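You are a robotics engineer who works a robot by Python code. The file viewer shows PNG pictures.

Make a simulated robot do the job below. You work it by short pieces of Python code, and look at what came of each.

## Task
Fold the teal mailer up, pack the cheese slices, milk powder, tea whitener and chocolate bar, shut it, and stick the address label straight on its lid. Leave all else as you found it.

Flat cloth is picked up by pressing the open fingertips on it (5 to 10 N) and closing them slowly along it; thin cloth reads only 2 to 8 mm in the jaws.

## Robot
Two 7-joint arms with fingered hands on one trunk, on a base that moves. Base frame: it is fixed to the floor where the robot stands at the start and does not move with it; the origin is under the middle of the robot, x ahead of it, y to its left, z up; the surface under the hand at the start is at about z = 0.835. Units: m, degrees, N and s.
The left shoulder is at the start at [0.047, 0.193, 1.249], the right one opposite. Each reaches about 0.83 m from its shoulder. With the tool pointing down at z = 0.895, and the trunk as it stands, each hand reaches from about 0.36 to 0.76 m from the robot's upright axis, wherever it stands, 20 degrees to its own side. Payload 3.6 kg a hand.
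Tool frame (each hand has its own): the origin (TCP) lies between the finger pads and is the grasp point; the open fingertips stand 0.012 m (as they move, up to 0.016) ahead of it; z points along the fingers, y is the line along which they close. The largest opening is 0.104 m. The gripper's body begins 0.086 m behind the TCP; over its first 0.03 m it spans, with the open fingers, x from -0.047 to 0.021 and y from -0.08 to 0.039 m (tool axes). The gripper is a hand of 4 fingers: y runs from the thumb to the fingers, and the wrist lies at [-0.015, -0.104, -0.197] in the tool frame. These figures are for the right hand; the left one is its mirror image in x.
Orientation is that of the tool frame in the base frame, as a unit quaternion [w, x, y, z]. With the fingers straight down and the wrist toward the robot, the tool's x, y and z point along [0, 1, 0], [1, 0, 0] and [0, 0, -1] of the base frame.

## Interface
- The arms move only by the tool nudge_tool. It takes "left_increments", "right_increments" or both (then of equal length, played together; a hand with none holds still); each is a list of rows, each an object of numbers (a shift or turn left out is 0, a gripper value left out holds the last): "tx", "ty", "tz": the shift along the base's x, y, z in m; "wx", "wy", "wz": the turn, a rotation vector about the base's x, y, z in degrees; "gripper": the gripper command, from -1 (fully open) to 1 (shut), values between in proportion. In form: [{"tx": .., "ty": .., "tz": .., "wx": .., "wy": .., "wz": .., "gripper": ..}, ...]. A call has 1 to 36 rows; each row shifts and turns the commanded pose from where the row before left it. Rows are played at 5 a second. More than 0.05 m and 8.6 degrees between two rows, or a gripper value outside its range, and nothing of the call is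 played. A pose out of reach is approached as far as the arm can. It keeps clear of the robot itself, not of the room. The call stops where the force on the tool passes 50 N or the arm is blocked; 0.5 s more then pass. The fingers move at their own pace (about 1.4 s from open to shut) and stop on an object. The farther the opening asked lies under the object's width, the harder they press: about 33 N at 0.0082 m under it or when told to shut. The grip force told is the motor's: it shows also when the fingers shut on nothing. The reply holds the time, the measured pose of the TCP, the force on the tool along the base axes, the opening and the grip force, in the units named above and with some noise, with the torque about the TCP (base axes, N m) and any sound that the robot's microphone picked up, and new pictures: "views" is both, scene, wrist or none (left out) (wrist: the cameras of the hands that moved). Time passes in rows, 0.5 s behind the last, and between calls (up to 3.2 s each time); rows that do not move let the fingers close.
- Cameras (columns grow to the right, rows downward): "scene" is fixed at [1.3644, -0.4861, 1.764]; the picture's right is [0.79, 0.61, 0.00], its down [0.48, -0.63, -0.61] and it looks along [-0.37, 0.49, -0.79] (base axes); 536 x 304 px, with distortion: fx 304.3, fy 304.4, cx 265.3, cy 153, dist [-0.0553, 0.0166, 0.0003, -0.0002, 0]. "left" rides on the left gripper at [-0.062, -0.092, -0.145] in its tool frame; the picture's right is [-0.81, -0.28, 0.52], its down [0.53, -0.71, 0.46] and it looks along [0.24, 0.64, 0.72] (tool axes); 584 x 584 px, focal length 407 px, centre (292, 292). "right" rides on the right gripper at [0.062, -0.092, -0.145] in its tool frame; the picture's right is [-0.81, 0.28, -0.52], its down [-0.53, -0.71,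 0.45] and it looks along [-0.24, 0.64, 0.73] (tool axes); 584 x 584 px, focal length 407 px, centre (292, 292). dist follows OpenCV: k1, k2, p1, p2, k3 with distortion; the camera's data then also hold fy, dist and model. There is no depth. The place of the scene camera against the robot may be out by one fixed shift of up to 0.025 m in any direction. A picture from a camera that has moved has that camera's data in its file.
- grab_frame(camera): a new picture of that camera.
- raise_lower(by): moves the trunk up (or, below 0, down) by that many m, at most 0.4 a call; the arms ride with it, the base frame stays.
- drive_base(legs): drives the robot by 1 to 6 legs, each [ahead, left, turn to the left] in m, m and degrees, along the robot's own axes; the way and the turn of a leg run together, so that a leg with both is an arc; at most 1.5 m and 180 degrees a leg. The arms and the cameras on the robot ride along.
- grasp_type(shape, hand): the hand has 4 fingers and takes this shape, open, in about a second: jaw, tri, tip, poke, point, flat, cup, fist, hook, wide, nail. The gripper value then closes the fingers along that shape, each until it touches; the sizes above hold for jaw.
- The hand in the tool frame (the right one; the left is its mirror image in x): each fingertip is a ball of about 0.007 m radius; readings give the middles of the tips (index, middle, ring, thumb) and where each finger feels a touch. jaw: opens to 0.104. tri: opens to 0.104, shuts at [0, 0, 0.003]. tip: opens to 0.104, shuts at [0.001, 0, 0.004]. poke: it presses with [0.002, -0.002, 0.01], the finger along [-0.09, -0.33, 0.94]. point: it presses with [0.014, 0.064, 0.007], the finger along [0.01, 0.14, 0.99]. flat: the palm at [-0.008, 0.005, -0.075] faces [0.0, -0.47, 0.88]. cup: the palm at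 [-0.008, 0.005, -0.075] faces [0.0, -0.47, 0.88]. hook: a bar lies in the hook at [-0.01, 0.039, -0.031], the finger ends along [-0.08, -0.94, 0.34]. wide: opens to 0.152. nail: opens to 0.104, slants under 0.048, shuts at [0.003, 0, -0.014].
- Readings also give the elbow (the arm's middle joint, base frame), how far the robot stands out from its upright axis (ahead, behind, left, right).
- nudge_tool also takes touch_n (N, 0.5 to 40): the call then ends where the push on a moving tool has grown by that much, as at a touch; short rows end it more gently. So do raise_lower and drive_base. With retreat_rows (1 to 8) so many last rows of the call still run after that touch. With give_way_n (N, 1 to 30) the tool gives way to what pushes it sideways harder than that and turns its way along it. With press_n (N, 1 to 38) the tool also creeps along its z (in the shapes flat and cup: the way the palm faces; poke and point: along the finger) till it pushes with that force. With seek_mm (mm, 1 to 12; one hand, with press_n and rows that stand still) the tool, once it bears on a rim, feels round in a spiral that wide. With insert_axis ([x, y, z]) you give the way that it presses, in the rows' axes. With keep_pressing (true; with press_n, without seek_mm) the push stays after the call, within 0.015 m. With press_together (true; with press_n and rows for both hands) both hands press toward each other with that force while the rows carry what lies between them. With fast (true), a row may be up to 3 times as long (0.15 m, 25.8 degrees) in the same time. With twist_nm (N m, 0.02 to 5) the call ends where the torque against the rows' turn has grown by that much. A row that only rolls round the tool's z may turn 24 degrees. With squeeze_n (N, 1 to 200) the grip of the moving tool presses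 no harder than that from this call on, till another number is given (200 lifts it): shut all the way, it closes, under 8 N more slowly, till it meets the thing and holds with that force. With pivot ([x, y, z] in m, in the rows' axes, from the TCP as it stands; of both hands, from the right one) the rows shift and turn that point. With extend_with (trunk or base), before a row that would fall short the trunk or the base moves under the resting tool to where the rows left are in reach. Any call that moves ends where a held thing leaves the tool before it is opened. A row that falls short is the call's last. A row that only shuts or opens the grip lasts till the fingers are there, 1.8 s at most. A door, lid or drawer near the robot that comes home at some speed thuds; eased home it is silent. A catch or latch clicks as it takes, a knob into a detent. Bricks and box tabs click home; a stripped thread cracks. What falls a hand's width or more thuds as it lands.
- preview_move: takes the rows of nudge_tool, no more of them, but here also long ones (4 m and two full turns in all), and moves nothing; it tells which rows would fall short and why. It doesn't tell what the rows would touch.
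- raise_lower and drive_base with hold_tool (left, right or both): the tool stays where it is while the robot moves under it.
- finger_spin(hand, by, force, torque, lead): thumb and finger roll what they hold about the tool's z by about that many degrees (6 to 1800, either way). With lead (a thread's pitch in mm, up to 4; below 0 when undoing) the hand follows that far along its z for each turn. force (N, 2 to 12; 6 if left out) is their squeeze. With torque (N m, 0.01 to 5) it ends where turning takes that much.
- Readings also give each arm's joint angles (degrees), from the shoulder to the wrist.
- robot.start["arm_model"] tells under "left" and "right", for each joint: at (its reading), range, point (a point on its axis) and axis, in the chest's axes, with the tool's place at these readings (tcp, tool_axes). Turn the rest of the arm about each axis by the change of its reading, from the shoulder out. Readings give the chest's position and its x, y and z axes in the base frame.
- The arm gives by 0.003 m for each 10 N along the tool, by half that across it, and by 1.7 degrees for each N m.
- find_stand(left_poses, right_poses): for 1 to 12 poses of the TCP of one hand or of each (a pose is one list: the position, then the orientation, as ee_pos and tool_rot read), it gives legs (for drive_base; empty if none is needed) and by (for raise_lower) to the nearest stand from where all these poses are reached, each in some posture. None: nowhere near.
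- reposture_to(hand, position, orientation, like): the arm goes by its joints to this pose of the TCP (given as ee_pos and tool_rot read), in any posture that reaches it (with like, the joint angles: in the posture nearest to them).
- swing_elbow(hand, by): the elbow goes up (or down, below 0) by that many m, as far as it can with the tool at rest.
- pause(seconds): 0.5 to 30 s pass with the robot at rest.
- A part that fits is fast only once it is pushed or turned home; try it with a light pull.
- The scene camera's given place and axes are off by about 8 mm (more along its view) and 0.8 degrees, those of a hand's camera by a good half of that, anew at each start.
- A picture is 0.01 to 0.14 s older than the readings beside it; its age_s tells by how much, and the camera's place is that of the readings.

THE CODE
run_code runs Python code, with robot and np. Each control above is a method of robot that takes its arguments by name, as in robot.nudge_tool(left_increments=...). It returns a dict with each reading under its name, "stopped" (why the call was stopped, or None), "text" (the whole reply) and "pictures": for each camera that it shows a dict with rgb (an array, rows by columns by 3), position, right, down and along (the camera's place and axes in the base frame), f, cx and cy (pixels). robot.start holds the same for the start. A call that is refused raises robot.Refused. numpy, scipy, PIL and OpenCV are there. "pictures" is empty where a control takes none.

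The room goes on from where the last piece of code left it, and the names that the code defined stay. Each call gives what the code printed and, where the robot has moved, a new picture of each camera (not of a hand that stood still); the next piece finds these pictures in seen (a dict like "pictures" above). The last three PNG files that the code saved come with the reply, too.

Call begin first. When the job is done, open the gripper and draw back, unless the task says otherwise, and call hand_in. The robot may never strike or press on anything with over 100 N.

Request:
begin()

```text
The code runs in /workdir/runs/start0.
time: 0.0
left_ee_pos: [0.4128, 0.25, 0.9803]
left_tool_rot: [0.0, 0.707, 0.707, 0.0]
left_wrist_force: [0.4, -0.1, -0.1]
left_wrist_torque: [0.0, 0.01, -0.02]
left_grip_width: 0.1037
left_finger_force: 0.1
left_shape: jaw
left_fingertips: [[-0.0054, 0.0578, 0.0026], [0.0112, 0.0594, 0.0042], [0.028, 0.0596, -0.0004], [0.0003, -0.0587, 0.0024]]
left_joint angles: [39.0, -16.8, 27.2, 136.1, -6.5, -112.4, -33.6]
left_elbow: [0.1716, 0.1147, 0.9727]
right_ee_pos: [0.4722, -0.1285, 1.0734]
right_tool_rot: [0.001, 0.707, 0.708, 0.001]
right_wrist_force: [-0.4, -0.8, 0.0]
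right_wrist_torque: [-0.05, 0.0, 0.04]
right_grip_width: 0.1037
right_finger_force: 0.1
right_shape: jaw
right_fingertips: [[0.0063, 0.0576, 0.0036], [-0.011, 0.0587, 0.004], [-0.0284, 0.0592, 0.0001], [0.0007, -0.0582, 0.0025]]
right_joint angles: [76.9, 39.9, -46.8, 126.0, -136.7, 105.0, -120.9]
right_elbow: [0.2699, -0.3753, 1.1282]
trunk travel left (down, up): [-0.475, 0.061]
robot x, y, heading: [-0.002, -0.0025, -0.5]
stands out: [0.548, 0.26, 0.316, 0.452]
chest position: [0.0273, 0.0007, 1.2565]
chest axes: [[0.9413, 0.0, -0.3376], [0.0, 1.0, 0.0], [0.3376, 0.0, 0.9413]]
at 0 s; pictures: scene, right, left
```

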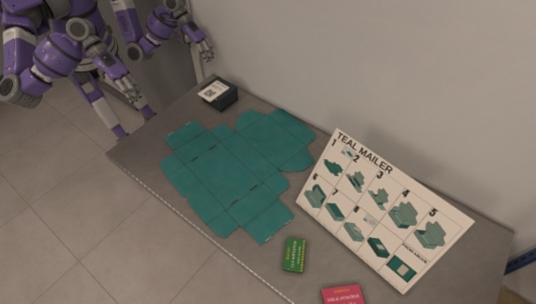

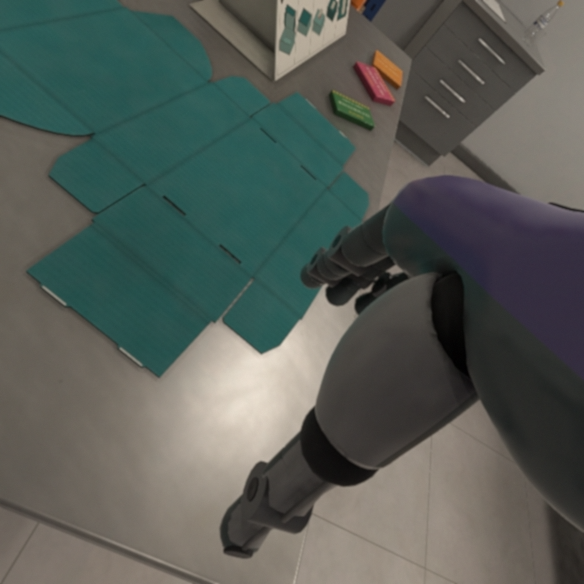

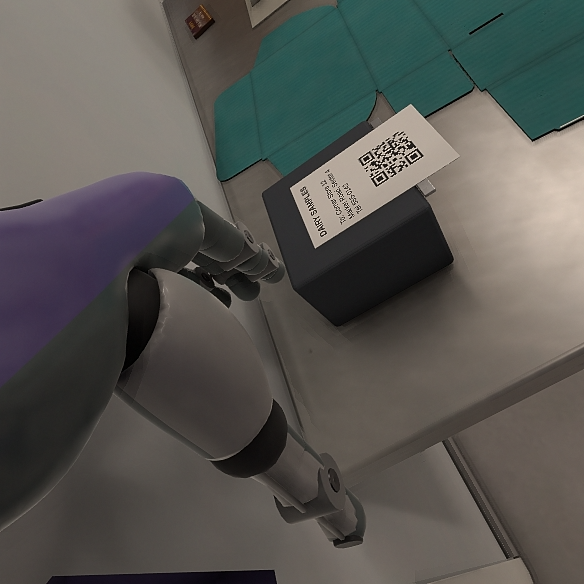

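```python
import numpy as np, cv2, json
from PIL import Image
s=robot.start
print(s.keys())
for k,p in s['pictures'].items():
    print(k,{a:(b if a!='rgb' else b.shape) for a,b in p.items()})
print(json.dumps(s['arm_model'],default=lambda o:np.asarray(o).tolist()))
def save(img,name,scale=1,crop=None):
    if crop is not None:
        x0,y0,x1,y1=crop; img=img[y0:y1,x0:x1]
    if scale!=1: img=cv2.resize(img,None,fx=scale,fy=scale,interpolation=cv2.INTER_CUBIC)
    Image.fromarray(img).save(name)
save(s['pictures']['scene']['rgb'],'a.png',3)
save(s['pictures']['scene']['rgb'],'b.png',6,(285,120,485,300))
```

```text
dict_keys(['stopped', 'text', 'time', 'left_ee_pos', 'left_tool_rot', 'left_wrist_force', 'left_wrist_torque', 'left_grip_width', 'left_finger_force', 'left_shape', 'left_fingertips', 'left_joint angles', 'left_elbow', 'right_ee_pos', 'right_tool_rot', 'right_wrist_force', 'right_wrist_torque', 'right_grip_width', 'right_finger_force', 'right_shape', 'right_fingertips', 'right_joint angles', 'right_elbow', 'trunk travel left (down, up)', 'robot x, y, heading', 'stands out', 'chest position', 'chest axes', 'pictures', 'arm_model'])
scene {'position': array([ 1.3644, -0.4861,  1.764 ]), 'right': array([0.7922, 0.6103, 0.    ]), 'down': array([ 0.4824, -0.6262, -0.6125]), 'along': array([-0.3738,  0.4852, -0.7904]), 'f': 304.3, 'cx': 265.3, 'cy': 153.0, 'fy': 304.4, 'dist': array([-0.0553,  0.0166,  0.0003, -0.0002,  0.    ]), 'model': 'radial', 'age_s': 0.117, 'rgb': (304, 536, 3)}
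right {'position': array([ 0.3795, -0.0659,  1.2172]), 'right': array([ 0.2757, -0.8094,  0.5186]), 'down': array([-0.7129, -0.534 , -0.4546]), 'along': array([ 0.6449, -0.2444, -0.7242]), 'f': 406.8, 'cx': 292.0, 'cy': 292.0, 'age_s': 0.093, 'rgb': (584, 584, 3)}
left {'position': array([0.3207, 0.1902, 1.1246]), 'right': array([-0.2752, -0.8099, -0.518 ]), 'down': array([-0.7125,  0.5336, -0.4555]), 'along': array([ 0.6454,  0.2437, -0.7239]), 'f': 406.8, 'cx': 292.0, 'cy': 292.0, 'age_s': 0.112, 'rgb': (584, 584, 3)}
{"left": {"at": [38.96, -16.77, 27.17, 136.08, -6.53, -112.44, -33.57], "range": [[-66.0, 170.0], [-23.0, 147.0], [-147.0, 147.0], [2.0, 144.0], [-164.0, 164.0], [-115.0, 115.0], [-172.0, 172.0]], "point": [[0.02, 0.1246, 0.0], [0.02, 0.1926, 0.0], [0.0764, 0.1656, -0.0697], [0.2304, 0.1153, -0.219], [0.2684, 0.1658, -0.1458], [0.2887, 0.2659, 0.0213], [0.3347, 0.2659, -0.0089]], "axis": [[0.0, -1.0, 0.0], [0.7776, 0.0, 0.6288], [-0.6021, 0.2885, 0.7445], [0.1936, -0.8518, 0.4867], [-0.1036, -0.5111, -0.8533], [0.3033, -0.8332, 0.4623], [-0.836, 0.0001, 0.5487]], "slides": [false, false, false, false, false, false, false], "tcp": [0.4536, 0.2509, -0.1291], "tool_axes": [[0.0001, 1.0, 0.0], [0.9414, -0.0001, 0.3374], [0.3374, 0.0, -0.9414]]}, "right": {"at": [76.89, 39.91, -46.8, 125.99, -136.67, 104.98, -120.86], "range": [[-66.0, 170.0], [-23.0, 147.0], [-147.0, 147.0], [2.0, 144.0], [-164.0, 164.0], [-115.0, 115.0], [-172.0, 172.0]], "point": [[0.02, -0.1246, 0.0], [0.02, -0.1926, 0.0], [0.0899, -0.2527, -0.0163], [0.2709, -0.3765, -0.0379], [0.3041, -0.3056, 0.0188], [0.3149, -0.1432, 0.1277], [0.3609, -0.1432, 0.0975]], "axis": [[0.0, -1.0, 0.0], [-0.2268, 0.0, -0.9739], [0.747, -0.6416, -0.1739], [-0.2625, -0.5251, 0.8096], [0.0553, 0.8294, 0.5559],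 [-0.4702, 0.5128, -0.7183], [0.8366, -0.0002, -0.5477]], "slides": [false, false, false, false, false, false, false], "tcp": [0.4799, -0.1282, -0.0226], "tool_axes": [[0.0, 1.0, -0.0004], [0.941, 0.0001, 0.3385], [0.3385, -0.0003, -0.941]]}}
at 0 s; pictures: a.png, b.png
```

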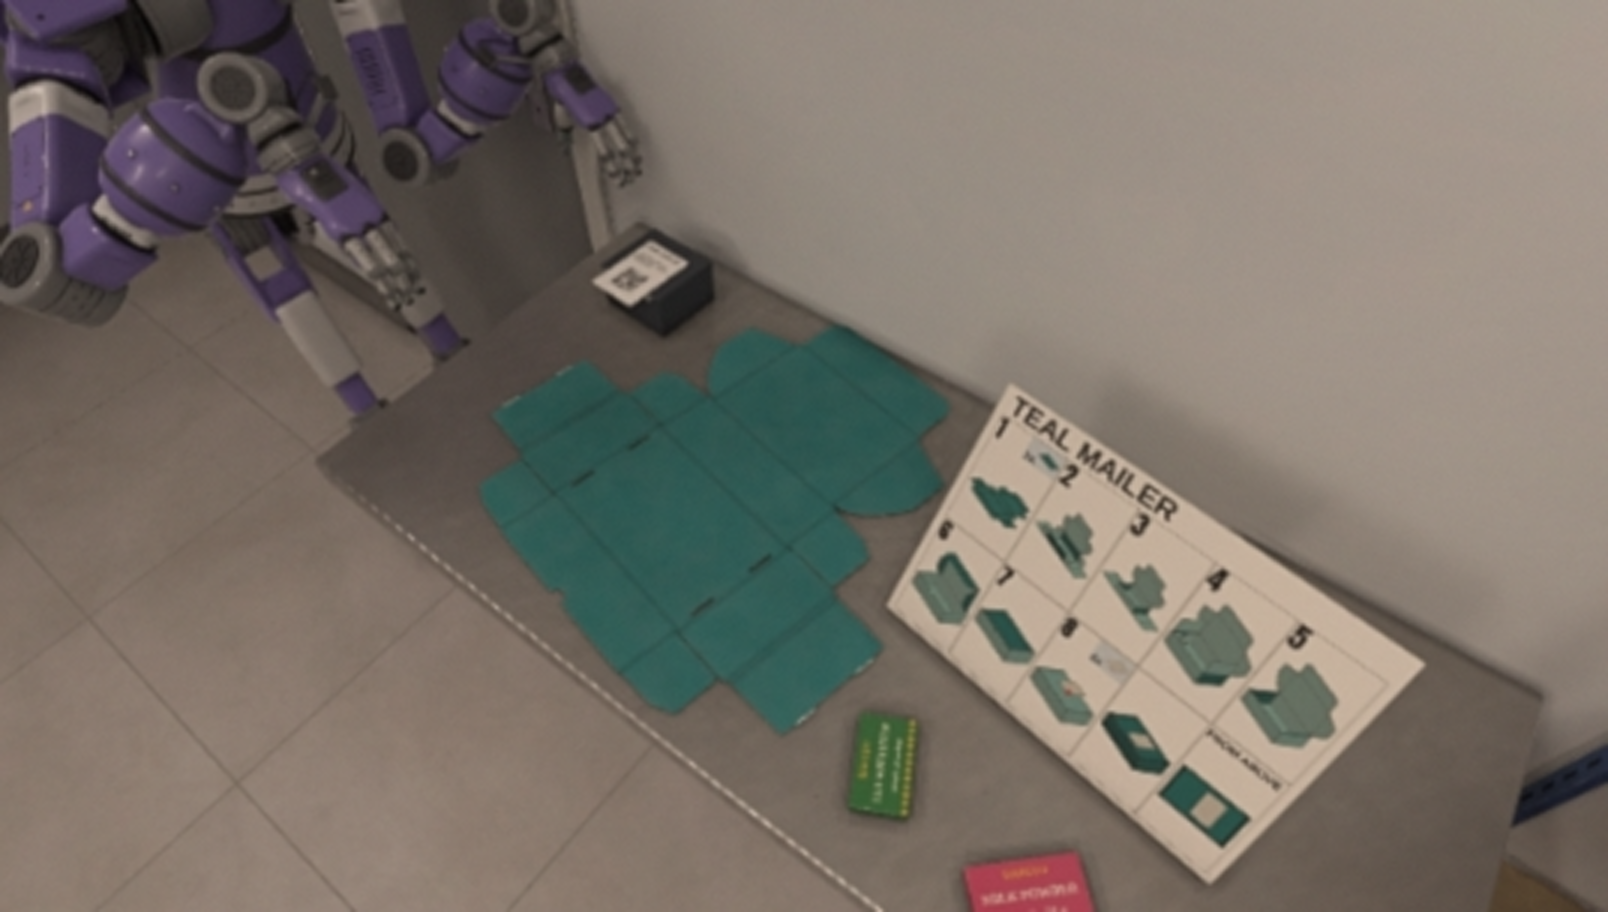

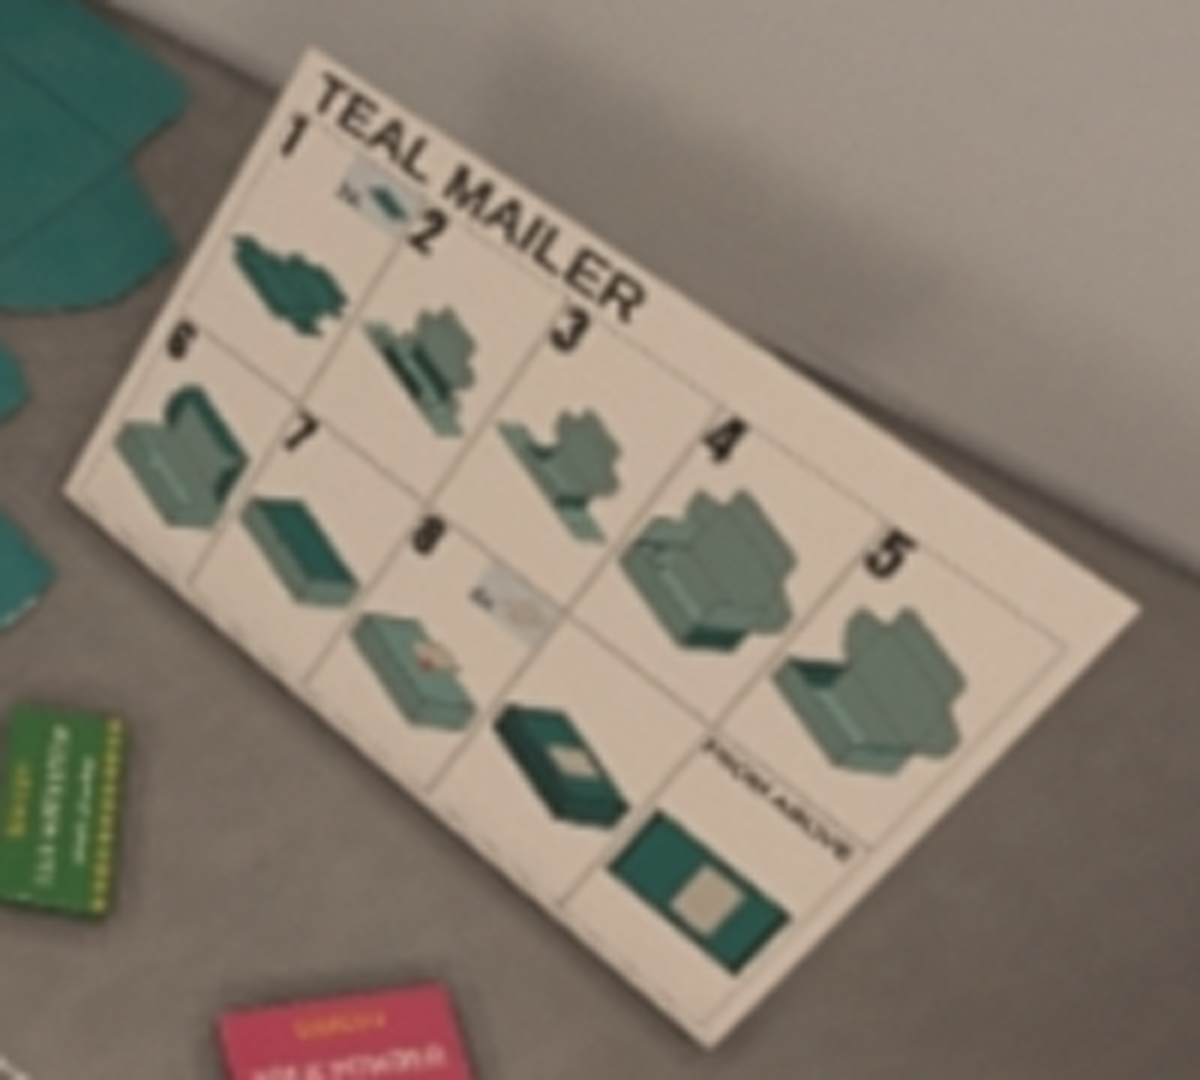

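```python
from scipy.spatial.transform import Rotation as Rot
ZT=0.835
def proj(p,P):
    P=np.asarray(P,float); d=P-p['position']
    x=d@p['right']; y=d@p['down']; z=d@p['along']
    z=np.where(z<1e-3,np.nan,z)
    x=x/z;y=y/z
    if 'dist' in p and p['dist'] is not None:
        k1,k2,p1,p2,k3=p['dist']; r2=x*x+y*y
        f=1+k1*r2+k2*r2**2+k3*r2**3
        x,y=x*f+2*p1*x*y+p2*(r2+2*x*x), y*f+p1*(r2+2*y*y)+2*p2*x*y
    return np.stack([p['f']*x+p['cx'],p.get('fy',p['f'])*y+p['cy']],-1)
def ray(p,u,v):
    if 'dist' in p and p['dist'] is not None:
        K=np.array([[p['f'],0,p['cx']],[0,p.get('fy',p['f']),p['cy']],[0,0,1]])
        x,y=cv2.undistortPoints(np.array([[[u,v]]],float),K,np.array(p['dist']))[0,0]
    else: x=(u-p['cx'])/p['f']; y=(v-p['cy'])/p['f']
    d=x*p['right']+y*p['down']+p['along']; return d/np.linalg.norm(d)
def unp(p,u,v,z=None):
    z=ZT if z is None else z
    d=ray(p,u,v); return p['position']+d*(z-p['position'][2])/d[2]
def tri(*obs):
    A=np.zeros((3,3));b=np.zeros(3)
    for p,u,v in obs:
        d=ray(p,u,v);M=np.eye(3)-np.outer(d,d);A+=M;b+=M@p['position']
    X=np.linalg.solve(A,b)
    return X,[np.round(proj(p,X)-[u,v],1) for p,u,v in obs]
def ortho(p,x0,x1,y0,y1,z=None,res=0.001,grid=0.05):
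    z=ZT if z is None else z
    xs=np.arange(x0,x1,res); ys=np.arange(y1,y0,-res)
    X,Y=np.meshgrid(xs,ys)
    uv=proj(p,np.stack([X,Y,np.full_like(X,z)],-1))
    uv=np.nan_to_num(uv,nan=-10).astype(np.float32)
    im=cv2.remap(p['rgb'],uv[...,0],uv[...,1],cv2.INTER_CUBIC)
    if grid:
        ov=im.copy()
        for gx in np.arange(np.ceil(x0/grid)*grid,x1,grid):
            c=int(round((gx-x0)/res)); cv2.line(ov,(c,0),(c,im.shape[0]),(255,255,0),1)
        for gy in np.arange(np.ceil(y0/grid)*grid,y1,grid):
            r=int(round((y1-gy)/res)); cv2.line(ov,(0,r),(im.shape[1],r),(255,255,0),1)
        im=cv2.addWeighted(im,0.8,ov,0.2,0)
        for gx in np.arange(np.ceil(x0/grid)*grid,x1,grid):
            c=int(round((gx-x0)/res)); cv2.putText(im,f'{gx:.2f}',(c-15,12),0,0.4,(255,255,0),1)
        for gy in np.arange(np.ceil(y0/grid)*grid,y1,grid):
            r=int(round((y1-gy)/res)); cv2.putText(im,f'{gy:.2f}',(0,r+4),0,0.4,(255,255,0),1)
    return im
def gain(im,g=1.5): return np.clip(im.astype(float)*g,0,255).astype(np.uint8)
P0=s['pictures']
save(gain(ortho(P0['scene'],0.3,1.9,-0.4,0.6,res=0.00125),1.4),'a.png')
save(gain(ortho(P0['right'],0.3,1.9,-0.4,0.6,res=0.00125),1.4),'b.png')
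save(gain(ortho(P0['left'],0.3,1.9,-0.4,0.6,res=0.00125),1.4),'c.png')
```

```text
at 0 s; pictures: a.png, b.png, c.png
```

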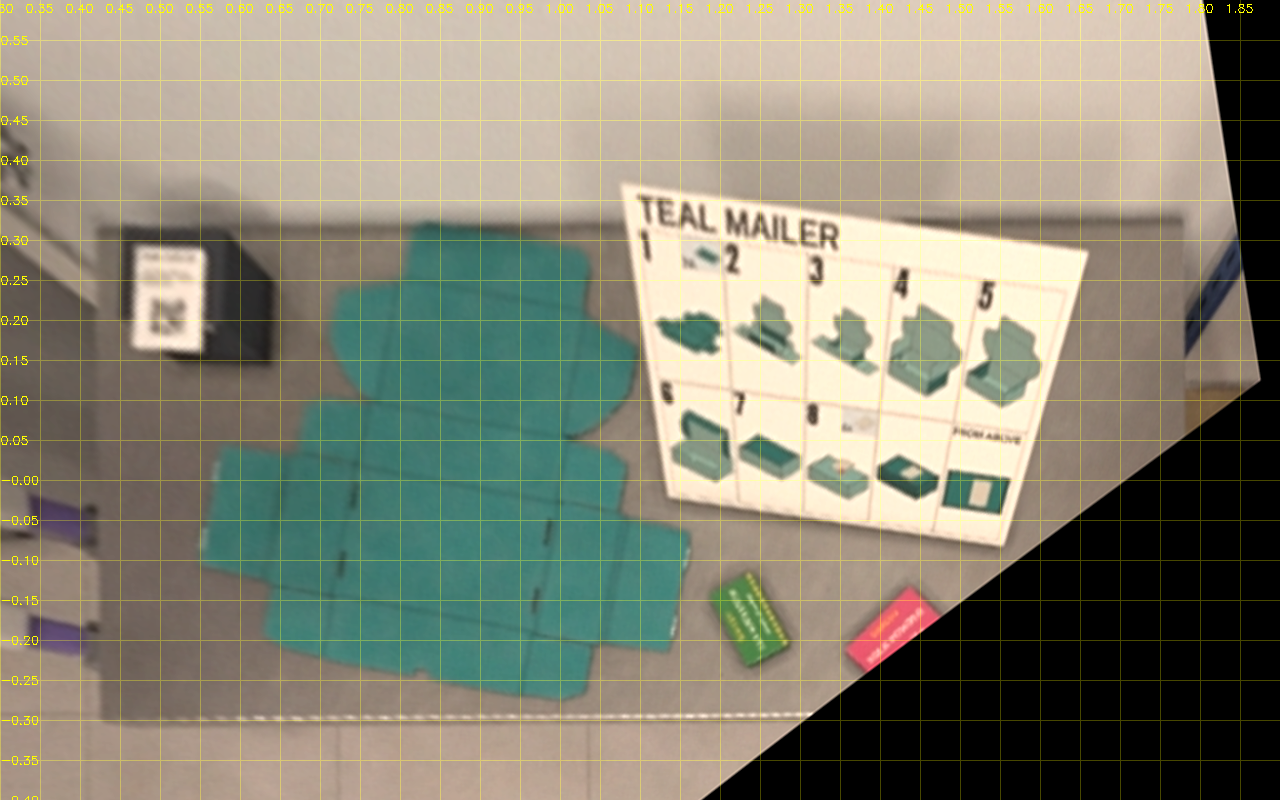

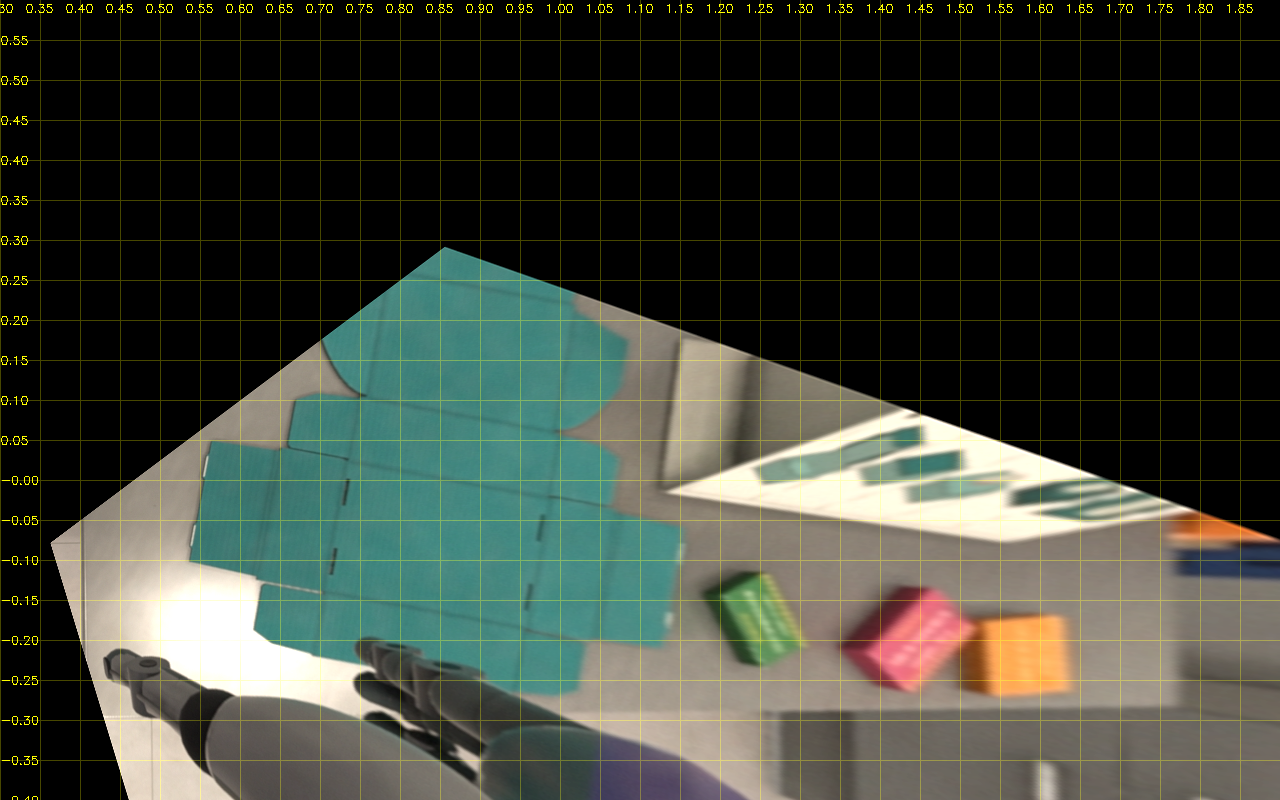

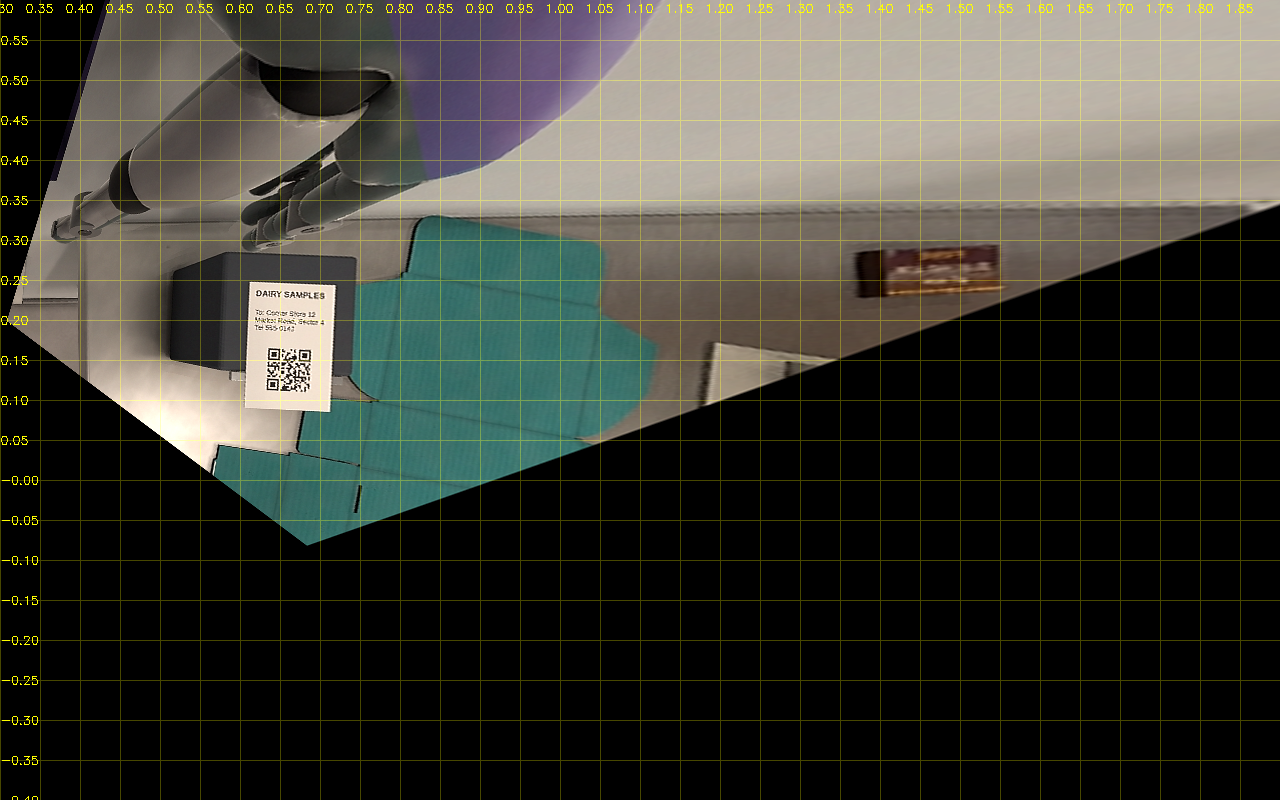

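```python
import time
ST={'r':s}
def q2R(q): return Rot.from_quat([q[1],q[2],q[3],q[0]]).as_matrix()
def R2q(R):
    q=Rot.from_matrix(R).as_quat(); return [float(q[3]),float(q[0]),float(q[1]),float(q[2])]
def upd(r):
    ST['r']={**ST['r'],**{k:v for k,v in r.items() if k!='pictures'}}; return r
def pose(h):
    r=ST['r']; return np.array(r[h+'_ee_pos'],float), q2R(r[h+'_tool_rot'])
def rv(v): return Rot.from_rotvec(np.radians(v)).as_matrix()
def Rz(a): return rv([0,0,a])
def Rx(a): return rv([a,0,0])
def Ry(a): return rv([0,a,0])
RD=np.array([[0,1,0],[1,0,0],[0,0,-1.]]).T
def mkrow(dp,dR,g=None):
    w=np.degrees(Rot.from_matrix(dR).as_rotvec())
    d=dict(tx=float(dp[0]),ty=float(dp[1]),tz=float(dp[2]),wx=float(w[0]),wy=float(w[1]),wz=float(w[2]))
    if g is not None: d['gripper']=float(g)
    return d
def seg(p0,R0,p1,R1,step=0.03,ang=7,n=None):
    w=Rot.from_matrix(R1@R0.T).as_rotvec()
    if n is None: n=int(max(1,np.ceil(np.linalg.norm(p1-p0)/step),np.ceil(np.degrees(np.linalg.norm(w))/ang)))
    return [mkrow((p1-p0)/n,Rot.from_rotvec(w/n).as_matrix()) for i in range(n)]
def brief(r,hs=('left','right')):
    for h in hs:
        if h+'_ee_pos' in r:
            print(h[0].upper(),'p',np.round(r[h+'_ee_pos'],4),'F',r[h+'_wrist_force'],'T',r[h+'_wrist_torque'],'w',r[h+'_grip_width'],'gf',r[h+'_finger_force'],'J',r[h+'_joint angles'])
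    if r.get('stopped'): print('STOPPED:',r['stopped'])
    known=('time','left_ee','left_tool','left_wrist','left_grip','left_finger_f','left_shape','left_fingertips','left_joint','left_elbow','right_ee','right_tool','right_wrist','right_grip','right_finger_f','right_shape','right_fingertips','right_joint','right_elbow','trunk travel','robot x','stands out','chest')
    for l in r['text'].split('\n'):
        if not l.startswith(known) and l.strip(): print('  >',l)
def pv(h,p1,R1):
    p0,R0=pose(h)
    r=robot.preview_move(**{h+'_increments':seg(p0,R0,np.array(p1,float),R1,step=0.05,ang=8)[:36]})
    return r['text']
p,R=pose('right')
r=upd(robot.nudge_tool(right_increments=seg(p,R,p+[-0.05,-0.12,0.08],Rz(-55)@R),views='wrist'));print(r['text'])
```

```text
time: 2.1
left_ee_pos: [0.4127, 0.2501, 0.9802]
left_tool_rot: [0.0, 0.707, 0.707, 0.0]
left_wrist_force: [0.0, 0.1, -0.7]
left_wrist_torque: [0.01, 0.02, 0.03]
left_grip_width: 0.1037
left_finger_force: 0.1
left_shape: jaw
left_fingertips: [[-0.0054, 0.0578, 0.0026], [0.0112, 0.0594, 0.0042], [0.028, 0.0596, -0.0004], [0.0003, -0.0587, 0.0024]]
left_joint angles: [38.8, -16.7, 27.1, 136.0, -6.4, -112.3, -33.5]
left_elbow: [0.17, 0.1162, 0.9702]
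right_ee_pos: [0.4246, -0.2507, 1.1486]
right_tool_rot: [0.0, 0.954, 0.3, 0.002]
right_wrist_force: [0.5, 0.4, -1.2]
right_wrist_torque: [-0.04, 0.02, 0.03]
right_grip_width: 0.1036
right_finger_force: 0.0
right_shape: jaw
right_fingertips: [[0.0063, 0.0576, 0.0036], [-0.011, 0.0587, 0.004], [-0.0284, 0.0592, 0.0001], [0.0007, -0.0582, 0.0025]]
right_joint angles: [128.8, 56.4, -91.7, 127.3, -105.3, 115.0, -62.2]
right_elbow: [0.2328, -0.4373, 1.3115]
right joints allow a turn about the tool's z of: [230.0, -90.0]
trunk travel left (down, up): [-0.475, 0.061]
robot x, y, heading: [-0.002, -0.0025, -0.5]
stands out: [0.487, 0.26, 0.316, 0.499]
chest position: [0.0269, 0.0008, 1.2568]
chest axes: [[0.9416, 0.0, -0.3367], [0.0, 1.0, -0.0001], [0.3367, 0.0, 0.9416]]
at 2 s; pictures: scene, right
```

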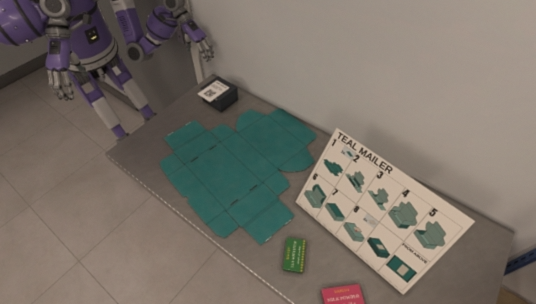

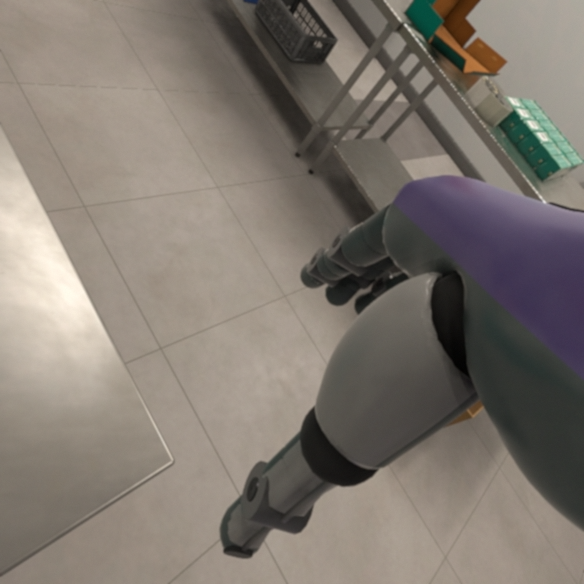

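```python
p=seen['right']
save(ortho(p,-0.6,2.2,-2.2,0.2,z=0,res=0.003,grid=0.2),'a.png')
for uv in [(298,156),(311,173),(448,422),(480,415)]: print(uv,unp(p,*uv,z=0))
p,R=pose('right')
r=upd(robot.nudge_tool(right_increments=seg(p,R,p+[-0.08,-0.12,0.0],Rz(-45)@R),views='wrist'));brief(r)
save(ortho(r['pictures']['right'],-1.2,1.6,-2.2,0.2,z=0,res=0.003,grid=0.2),'b.png')
```

```text
(298, 156) [ 1.44286324 -1.90102068  0.        ]
(311, 173) [ 1.32092065 -1.91682678  0.        ]
(448, 422) [-0.14124588 -1.75802395  0.        ]
(480, 415) [-0.23704206 -2.00592607  0.        ]
L p [0.4128 0.2499 0.9808] F [-0.1, -0.2, -0.1] T [0.04, -0.02, 0.0] w 0.1037 gf 0.1 J [39.6, -16.5, 27.0, 136.5, -6.5, -113.2, -33.4]
R p [ 0.3451 -0.3671  1.1507] F [0.1, 0.1, 0.5] T [-0.02, 0.01, 0.01] w 0.1036 gf 0.1 J [170.5, 64.3, -138.9, 126.2, -86.3, 115.4, -33.0]
  > right joints allow a turn about the tool's z of: [130.0, 0.0]
at 4 s; pictures: scene, right, a.png, b.png
```

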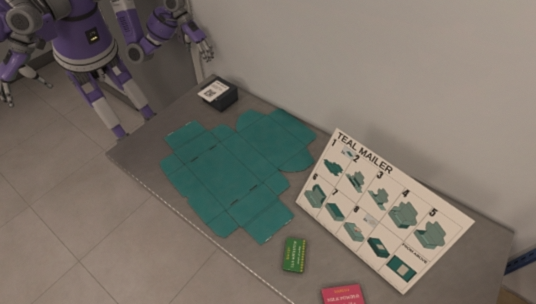

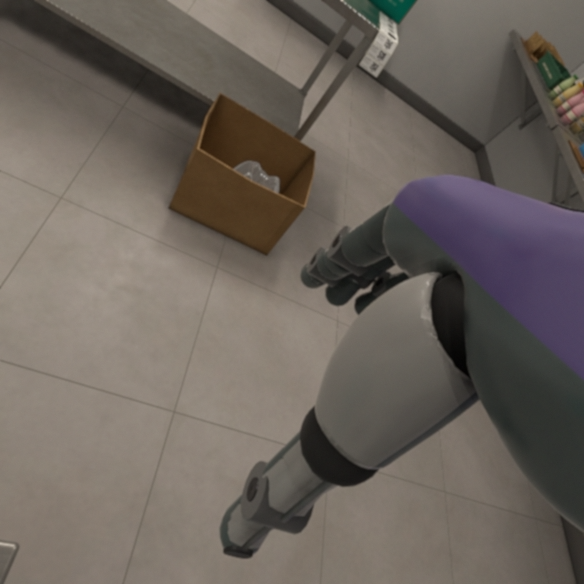

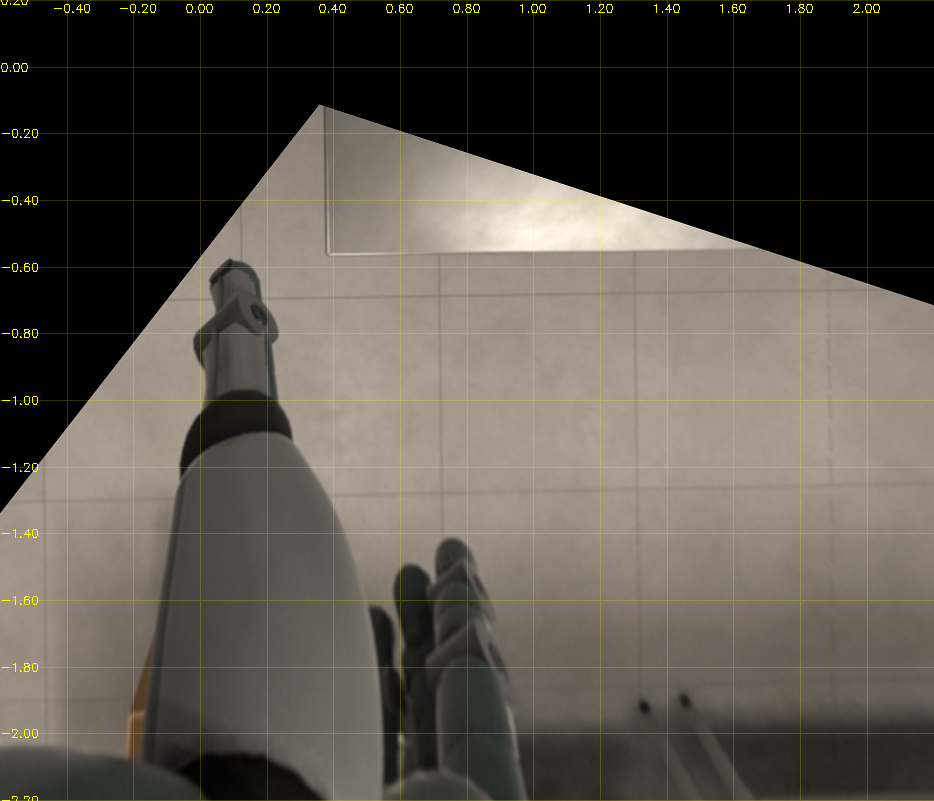

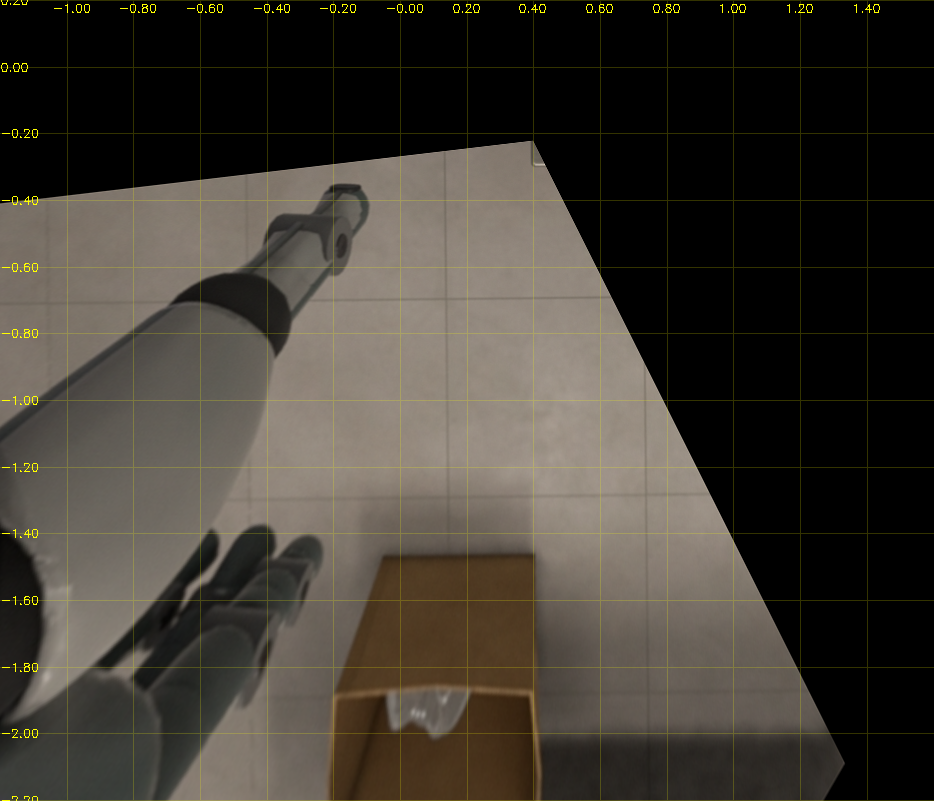

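```python
p,R=pose('right')
r=upd(robot.nudge_tool(right_increments=seg(p,R,np.array([0.47,-0.22,1.10]),RD)));brief(r)
p,R=pose('left')
r=upd(robot.nudge_tool(left_increments=seg(p,R,np.array([0.47,0.20,1.08]),RD)));brief(r)
r=upd(robot.drive_base(legs=[[0,-0.87,0]]));print(r['text'])
r=upd(robot.drive_base(legs=[[0.85,0,0],[0,0,90]]));print(r['text'])
```

```text
L p [0.4128 0.25   0.9804] F [0.3, 0.7, 0.7] T [0.02, -0.01, -0.02] w 0.1037 gf 0.1 J [39.0, -16.8, 27.2, 136.1, -6.6, -112.4, -33.7]
R p [ 0.4682 -0.2205  1.103 ] F [0.8, 0.0, -0.8] T [-0.02, -0.01, -0.02] w 0.1036 gf 0.1 J [141.1, 64.8, -115.9, 126.4, -111.9, 67.0, -113.8]
  > right joints allow a turn about the tool's z of: [310.0, -30.0]
L p [0.4123 0.2464 0.9804] F [-0.4, 0.4, 0.2] T [0.01, -0.01, -0.03] w 0.1038 gf 0.1 J [32.0, 0.1, 16.0, 136.1, 7.2, -112.4, -12.0]
R p [ 0.4696 -0.2223  1.1026] F [0.9, 0.1, 0.3] T [0.02, -0.01, 0.0] w 0.1036 gf 0.0 J [141.2, 64.8, -116.0, 126.5, -111.9, 67.0, -113.7]
STOPPED: stopped in row 1 (left hand): the arm was blocked (forearm on something outside); the commanded pose is now the measured one
  > left joints allow a turn about the tool's z of: [230.0, -80.0]
  > the left forearm leant on something, up to 31 N
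  > stops so far: 1
  > stopped in row 1 (left hand): the arm was blocked (forearm on something outside); the commanded pose is now the measured one
time: 16.6
left_ee_pos: [0.4118, -0.6051, 0.9808]
left_tool_rot: [-0.002, 0.708, 0.706, 0.0]
left_wrist_force: [0.0, -0.3, 0.2]
left_wrist_torque: [0.02, 0.02, 0.0]
left_grip_width: 0.1038
left_finger_force: 0.1
left_shape: jaw
left_fingertips: [[-0.0054, 0.0578, 0.0026], [0.0112, 0.0594, 0.0042], [0.028, 0.0596, -0.0004], [0.0003, -0.0587, 0.0024]]
left_joint angles: [32.1, 0.0, 16.2, 136.1, 7.1, -112.3, -12.3]
left_elbow: [0.1389, -0.6501, 0.9515]
right_ee_pos: [0.467, -1.0737, 1.1024]
right_tool_rot: [0.003, 0.706, 0.708, 0.001]
right_wrist_force: [0.8, -0.6, 0.2]
right_wrist_torque: [-0.01, -0.03, 0.02]
right_grip_width: 0.1036
right_finger_force: 0.0
right_shape: jaw
right_fingertips: [[0.0063, 0.0576, 0.0036], [-0.011, 0.0587, 0.004], [-0.0284, 0.0592, 0.0001], [0.0007, -0.0582, 0.0025]]
right_joint angles: [141.2, 64.8, -115.9, 126.5, -111.9, 67.0, -113.7]
right_elbow: [0.1849, -1.3192, 1.3185]
the left forearm leant on something, up to 15 N
trunk travel left (down, up): [-0.475, 0.062]
robot x, y, heading: [-0.0007, -0.8517, 0.0]
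stands out: [0.544, 0.26, 0.317, 0.536]
chest position: [0.0281, -0.8538, 1.2555]
chest axes: [[0.9411, -0.0011, -0.338], [0.0015, 1.0, 0.0007], [0.338, -0.0011, 0.9411]]
stops so far: 1
time: 24.8
left_ee_pos: [0.5865, -0.4408, 0.9804]
left_tool_rot: [-0.002, 0.013, 1.0, -0.003]
left_wrist_force: [-0.8, -1.5, -0.1]
left_wrist_torque: [-0.01, -0.03, 0.02]
left_grip_width: 0.1038
left_finger_force: 0.2
left_shape: jaw
left_fingertips: [[-0.0054, 0.0578, 0.0026], [0.0112, 0.0594, 0.0042], [0.028, 0.0596, -0.0004], [0.0003, -0.0587, 0.0024]]
left_joint angles: [32.1, 0.0, 16.2, 136.1, 7.1, -112.3, -12.3]
left_elbow: [0.6255, -0.7132, 0.9484]
right_ee_pos: [1.0561, -0.3951, 1.1023]
right_tool_rot: [0.002, 0.009, 1.0, 0.003]
right_wrist_force: [-0.3, 0.3, 0.4]
right_wrist_torque: [0.01, -0.01, -0.03]
right_grip_width: 0.1036
right_finger_force: 0.1
right_shape: jaw
right_fingertips: [[0.0063, 0.0576, 0.0036], [-0.011, 0.0587, 0.004], [-0.0284, 0.0592, 0.0001], [0.0007, -0.0582, 0.0025]]
right_joint angles: [141.2, 64.8, -115.9, 126.5, -111.9, 67.0, -113.7]
right_elbow: [1.2924, -0.6822, 1.3191]
trunk travel left (down, up): [-0.475, 0.062]
robot x, y, heading: [0.8294, -0.8586, 88.4]
stands out: [0.544, 0.26, 0.318, 0.535]
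chest position: [0.8249, -0.8314, 1.2553]
chest axes: [[0.0228, 0.9409, -0.3379], [-0.9997, 0.0243, 0.0001], [0.0083, 0.3378, 0.9412]]
stops so far: 1
at 25 s; pictures: scene, right, left
```

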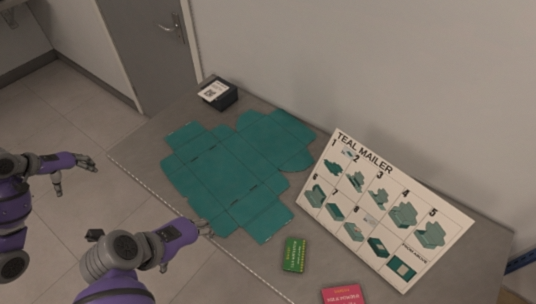

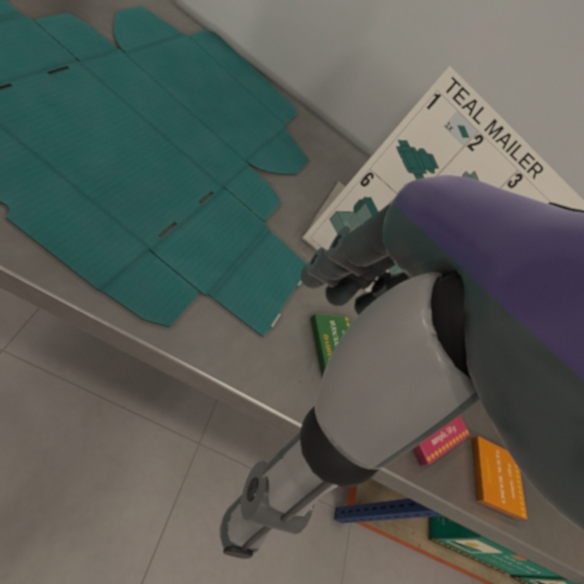

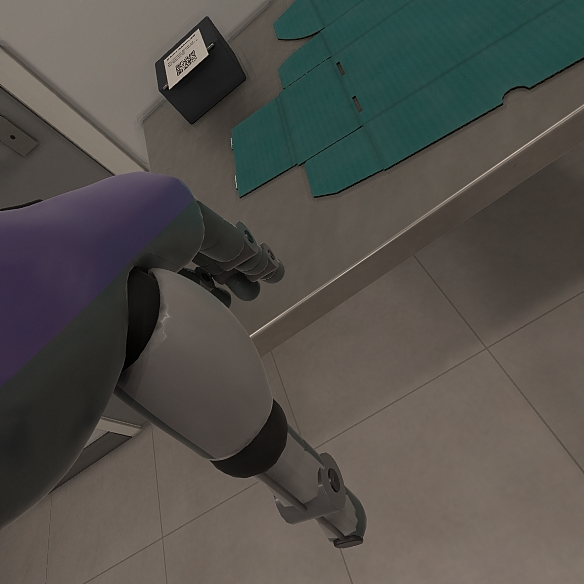

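```python
AM=s['arm_model']
def chest():
    r=ST['r']; return np.array(r['chest position'],float), np.array(r['chest axes'],float).T
def fk(h,q,ch=None,pts=False):
    m=AM[h]; cp,cR=ch or chest()
    R=np.eye(3); t=np.zeros(3); P=[];A=[]
    for i in range(7):
        a=np.array(m['axis'][i]);a=a/np.linalg.norm(a); p=np.array(m['point'][i])
        P.append(cp+cR@(R@p+t));A.append(cR@R@a)
        Ri=Rot.from_rotvec(a*np.radians(q[i]-m['at'][i])).as_matrix()
        t=t+R@(p-Ri@p); R=R@Ri
    tp=cp+cR@(R@np.array(m['tcp'])+t); tR=cR@R@np.array(m['tool_axes']).T
    return (tp,tR,np.array(P),np.array(A)) if pts else (tp,tR)
for h in ('left','right'):
    tp,tR,P,A=fk(h,ST['r'][h+'_joint angles'],pts=True); p,R=pose(h)
    print(tp-p,np.degrees(Rot.from_matrix(tR@R.T).as_rotvec())); print(np.round(P,3))
    print('in tool',np.round((P-tp)@tR,3))
from scipy.optimize import least_squares
def ik(h,p,R,q0,ch=None,w=0.002,mar=3):
    rg=np.array(AM[h]['range']); lo=rg[:,0]+mar;hi=rg[:,1]-mar
    q0=np.array(q0,float)
    def f(q):
        tp,tR=fk(h,q,ch)
        return np.r_[(tp-p)*100,Rot.from_matrix(tR@R.T).as_rotvec()*30,(q-q0)*w]
    o=least_squares(f,np.clip(q0,lo+.1,hi-.1),bounds=(lo,hi),max_nfev=60)
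    e=f(o.x); return o.x,np.linalg.norm(e[:3])*10,np.degrees(np.linalg.norm(e[3:6])/30)
def ikall(h,p,R,n=12,ch=None,seed=0):
    rg=np.array(AM[h]['range']); rs=np.random.RandomState(seed); out=[]
    for i in range(n):
        q,ep,er=ik(h,p,R,rg.mean(1)+(rs.rand(7)-.5)*0.7*(rg[:,1]-rg[:,0]),ch,w=0.0005)
        if ep<2 and er<1: out.append(q)
    return out
t=time.time()
for q in ikall('right',np.array([1.05,-0.40,1.05]),Rz(90)@RD): print(np.round(q),np.round(fk('right',q,pts=True)[2][3],2))
print(time.time()-t)
```

```text
[-2.94097949e-05 -8.98172040e-04  1.41917486e-04] [ 0.19079544 -0.04013487 -0.01507668]
[[ 0.701 -0.81   1.249]
 [ 0.633 -0.808  1.249]
 [ 0.633 -0.788  1.157]
 [ 0.627 -0.714  0.95 ]
 [ 0.605 -0.643  1.012]
 [ 0.569 -0.545  1.178]
 [ 0.57  -0.512  1.134]]
in tool [[-0.123 -0.365 -0.267]
 [-0.055 -0.366 -0.267]
 [-0.055 -0.345 -0.176]
 [-0.048 -0.271  0.031]
 [-0.024 -0.201 -0.031]
 [ 0.015 -0.104 -0.197]
 [ 0.015 -0.071 -0.153]]
[-0.00071489 -0.00134801  0.00049204] [ 0.01219793 -0.04808981  0.03469135]
[[ 0.95  -0.816  1.249]
 [ 1.018 -0.817  1.249]
 [ 1.103 -0.785  1.269]
 [ 1.292 -0.684  1.319]
 [ 1.231 -0.609  1.317]
 [ 1.068 -0.502  1.299]
 [ 1.068 -0.469  1.256]]
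in tool [[ 0.097 -0.42  -0.149]
 [ 0.029 -0.42  -0.149]
 [-0.056 -0.387 -0.169]
 [-0.243 -0.282 -0.217]
 [-0.18  -0.208 -0.215]
 [-0.015 -0.104 -0.197]
 [-0.015 -0.071 -0.153]]
[ 57.  48. -25. 128.  44. -99.  43.] [ 1.25 -0.67  1.09]
[-12. 144.  14. 128.  54. -31.  99.] [ 1.2  -0.66  1.45]
[  86.   65.  -62.  128. -126.   81. -122.] [ 1.29 -0.68  1.2 ]
[ 59.  51. -28. 128.  46. -97.  45.] [ 1.25 -0.67  1.1 ]
[ -15.  138.   19.  128. -123.   36.  -88.] [ 1.22 -0.66  1.43]
[  50.   29.   -9.  128.   31. -112.   25.] [ 1.17 -0.66  1.03]
[  61.   52.  -31.  128. -133.   95. -134.] [ 1.26 -0.67  1.11]
[  50.   29.   -9.  128.   31. -112.   25.] [ 1.17 -0.66  1.03]
[  56.   46.  -23.  128.   43. -101.   41.] [ 1.24 -0.67  1.08]
2.0847113132476807
at 25 s; pictures: none, as the robot has not moved
```

```python
CAM={}
for h in ('left','right'):
    p=np.array(s[h+'_ee_pos']);R=q2R(s[h+'_tool_rot']);c=s['pictures'][h]
    CAM[h]=(R.T@(c['position']-p), R.T@np.array([c['right'],c['down'],c['along']]).T)
    print(h,np.round(CAM[h][0],4),np.round(CAM[h][1].T,3))
class Stop(Exception): pass
def chk(r,quiet=False,hs=('left','right'),allow=False):
    upd(r)
    if not quiet or r.get('stopped'): brief(r,hs)
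    if r.get('stopped') and not allow: raise Stop(r['stopped'])
    return r
def go(h,p1=None,R1=None,d=None,step=0.03,ang=7,g=None,allow=False,quiet=False,**kw):
    p0,R0=pose(h)
    p1=p0 if p1 is None else np.array(p1,float)
    if d is not None: p1=p1+np.array(d,float)
    R1=R0 if R1 is None else R1
    rows=seg(p0,R0,p1,R1,step,ang)
    if g is not None: rows[0]['gripper']=g
    for i in range(0,len(rows),36):
        r=robot.nudge_tool(**{h+'_increments':rows[i:i+36]},**kw)
        chk(r,quiet or i+36<len(rows),(h,),allow)
        if r.get('stopped'): break
    return r
def repo(h,p,R,like=None):
    kw={} if like is None else {'like':[float(a) for a in like]}
    return chk(robot.reposture_to(hand=h,position=[float(a) for a in p],orientation=R2q(R),**kw),hs=(h,))
RF=Rz(90)@RD
repo('right',[1.05,-0.42,1.10],RF,[65,48,-30,128,44,-95,43])
repo('left',[0.62,-0.42,1.10],RF,[65,48,30,128,-44,-95,-43])
print(ST['r']['left_elbow'],ST['r']['right_elbow'])
```

```text
left [-0.0598 -0.0921 -0.1443] [[-0.81  -0.275  0.518]
 [ 0.534 -0.713  0.456]
 [ 0.244  0.645  0.724]]
right [ 0.0627 -0.0922 -0.1441] [[-0.81   0.276 -0.518]
 [-0.533 -0.715  0.453]
 [-0.245  0.643  0.726]]
R p [ 1.0502 -0.4191  1.0997] F [0.1, 0.3, -0.4] T [-0.01, 0.01, -0.01] w 0.1037 gf 0.1 J [70.8, 56.4, -32.6, 131.6, 56.2, -100.1, 51.2]
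  > stops so far: 1
L p [ 0.6197 -0.4202  1.099 ] F [0.0, 0.9, -0.1] T [0.01, 0.01, 0.01] w 0.1038 gf 0.1 J [85.7, 65.2, -51.7, 134.4, 60.3, -92.1, 61.7]
  > stops so far: 1
[0.3643, -0.6512, 1.2041] [1.2707, -0.6609, 1.1516]
at 32 s; pictures: scene, right, left
```

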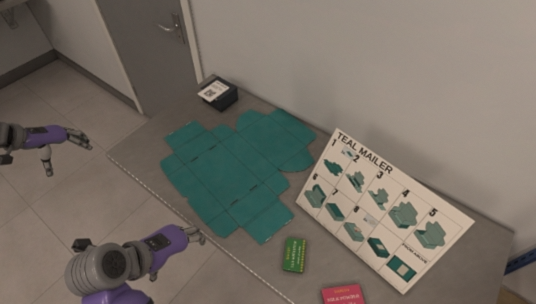

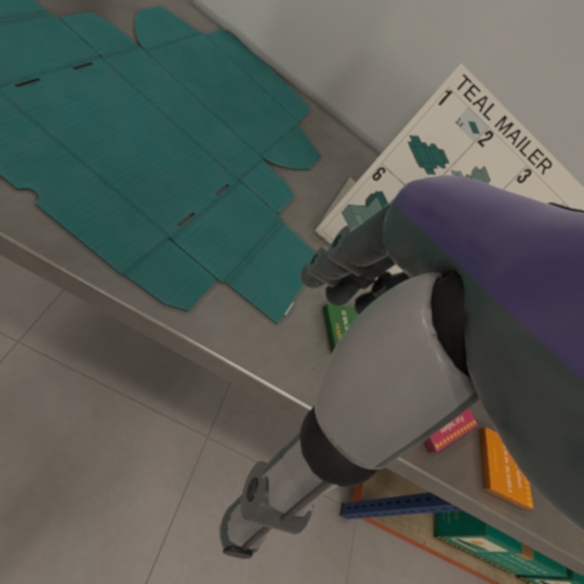

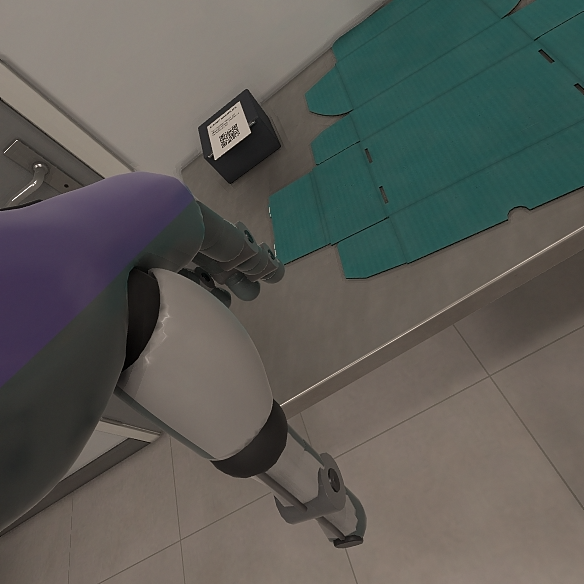

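```python
def drive_to(x,y,hd,**kw):
    cx,cy,ch=ST['r']['robot x, y, heading']
    a=np.radians(ch); d=np.array([x-cx,y-cy])
    leg=[float(d@[np.cos(a),np.sin(a)]),float(d@[-np.sin(a),np.cos(a)]),float(hd-ch)]
    r=robot.drive_base(legs=[leg],**kw); chk(r,True); print('base',r['robot x, y, heading'],r['stands out']); return r
def aim(h,cpos,target,R0,px=(292,292)):
    cp,cR=CAM[h]; d=np.array([(px[0]-292)/406.8,(px[1]-292)/406.8,1]);d/=np.linalg.norm(d)
    a=R0@cR@d; b=np.array(target,float)-cpos; b/=np.linalg.norm(b)
    ax=np.cross(a,b); R=Rot.from_rotvec(ax/np.linalg.norm(ax)*np.arctan2(np.linalg.norm(ax),a@b)).as_matrix()@R0
    return np.array(cpos)-R@cp,R
drive_to(1.38,-0.80,90)
p,R=aim('left',np.array([1.25,-0.42,1.15]),[1.35,0.02,0.96],RF,(400,200))
print(p,R,pv('left',p,R))
```

```text
base [1.3634, -0.7868, 90.9] [0.52, 0.26, 0.538, 0.52]
[ 1.21256249 -0.27618491  1.04609334] [[-0.99129974  0.04139845  0.12494398]
 [ 0.08538715  0.92466575  0.37108259]
 [-0.10016918  0.37852269 -0.92015581]] every row is in reach
left fingertips at the last pose, as now bent (base frame): [[1.221, -0.223, 1.067], [1.205, -0.22, 1.064], [1.187, -0.219, 1.067], [1.21, -0.331, 1.023]]
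at 38 s; pictures: scene, right, left
```

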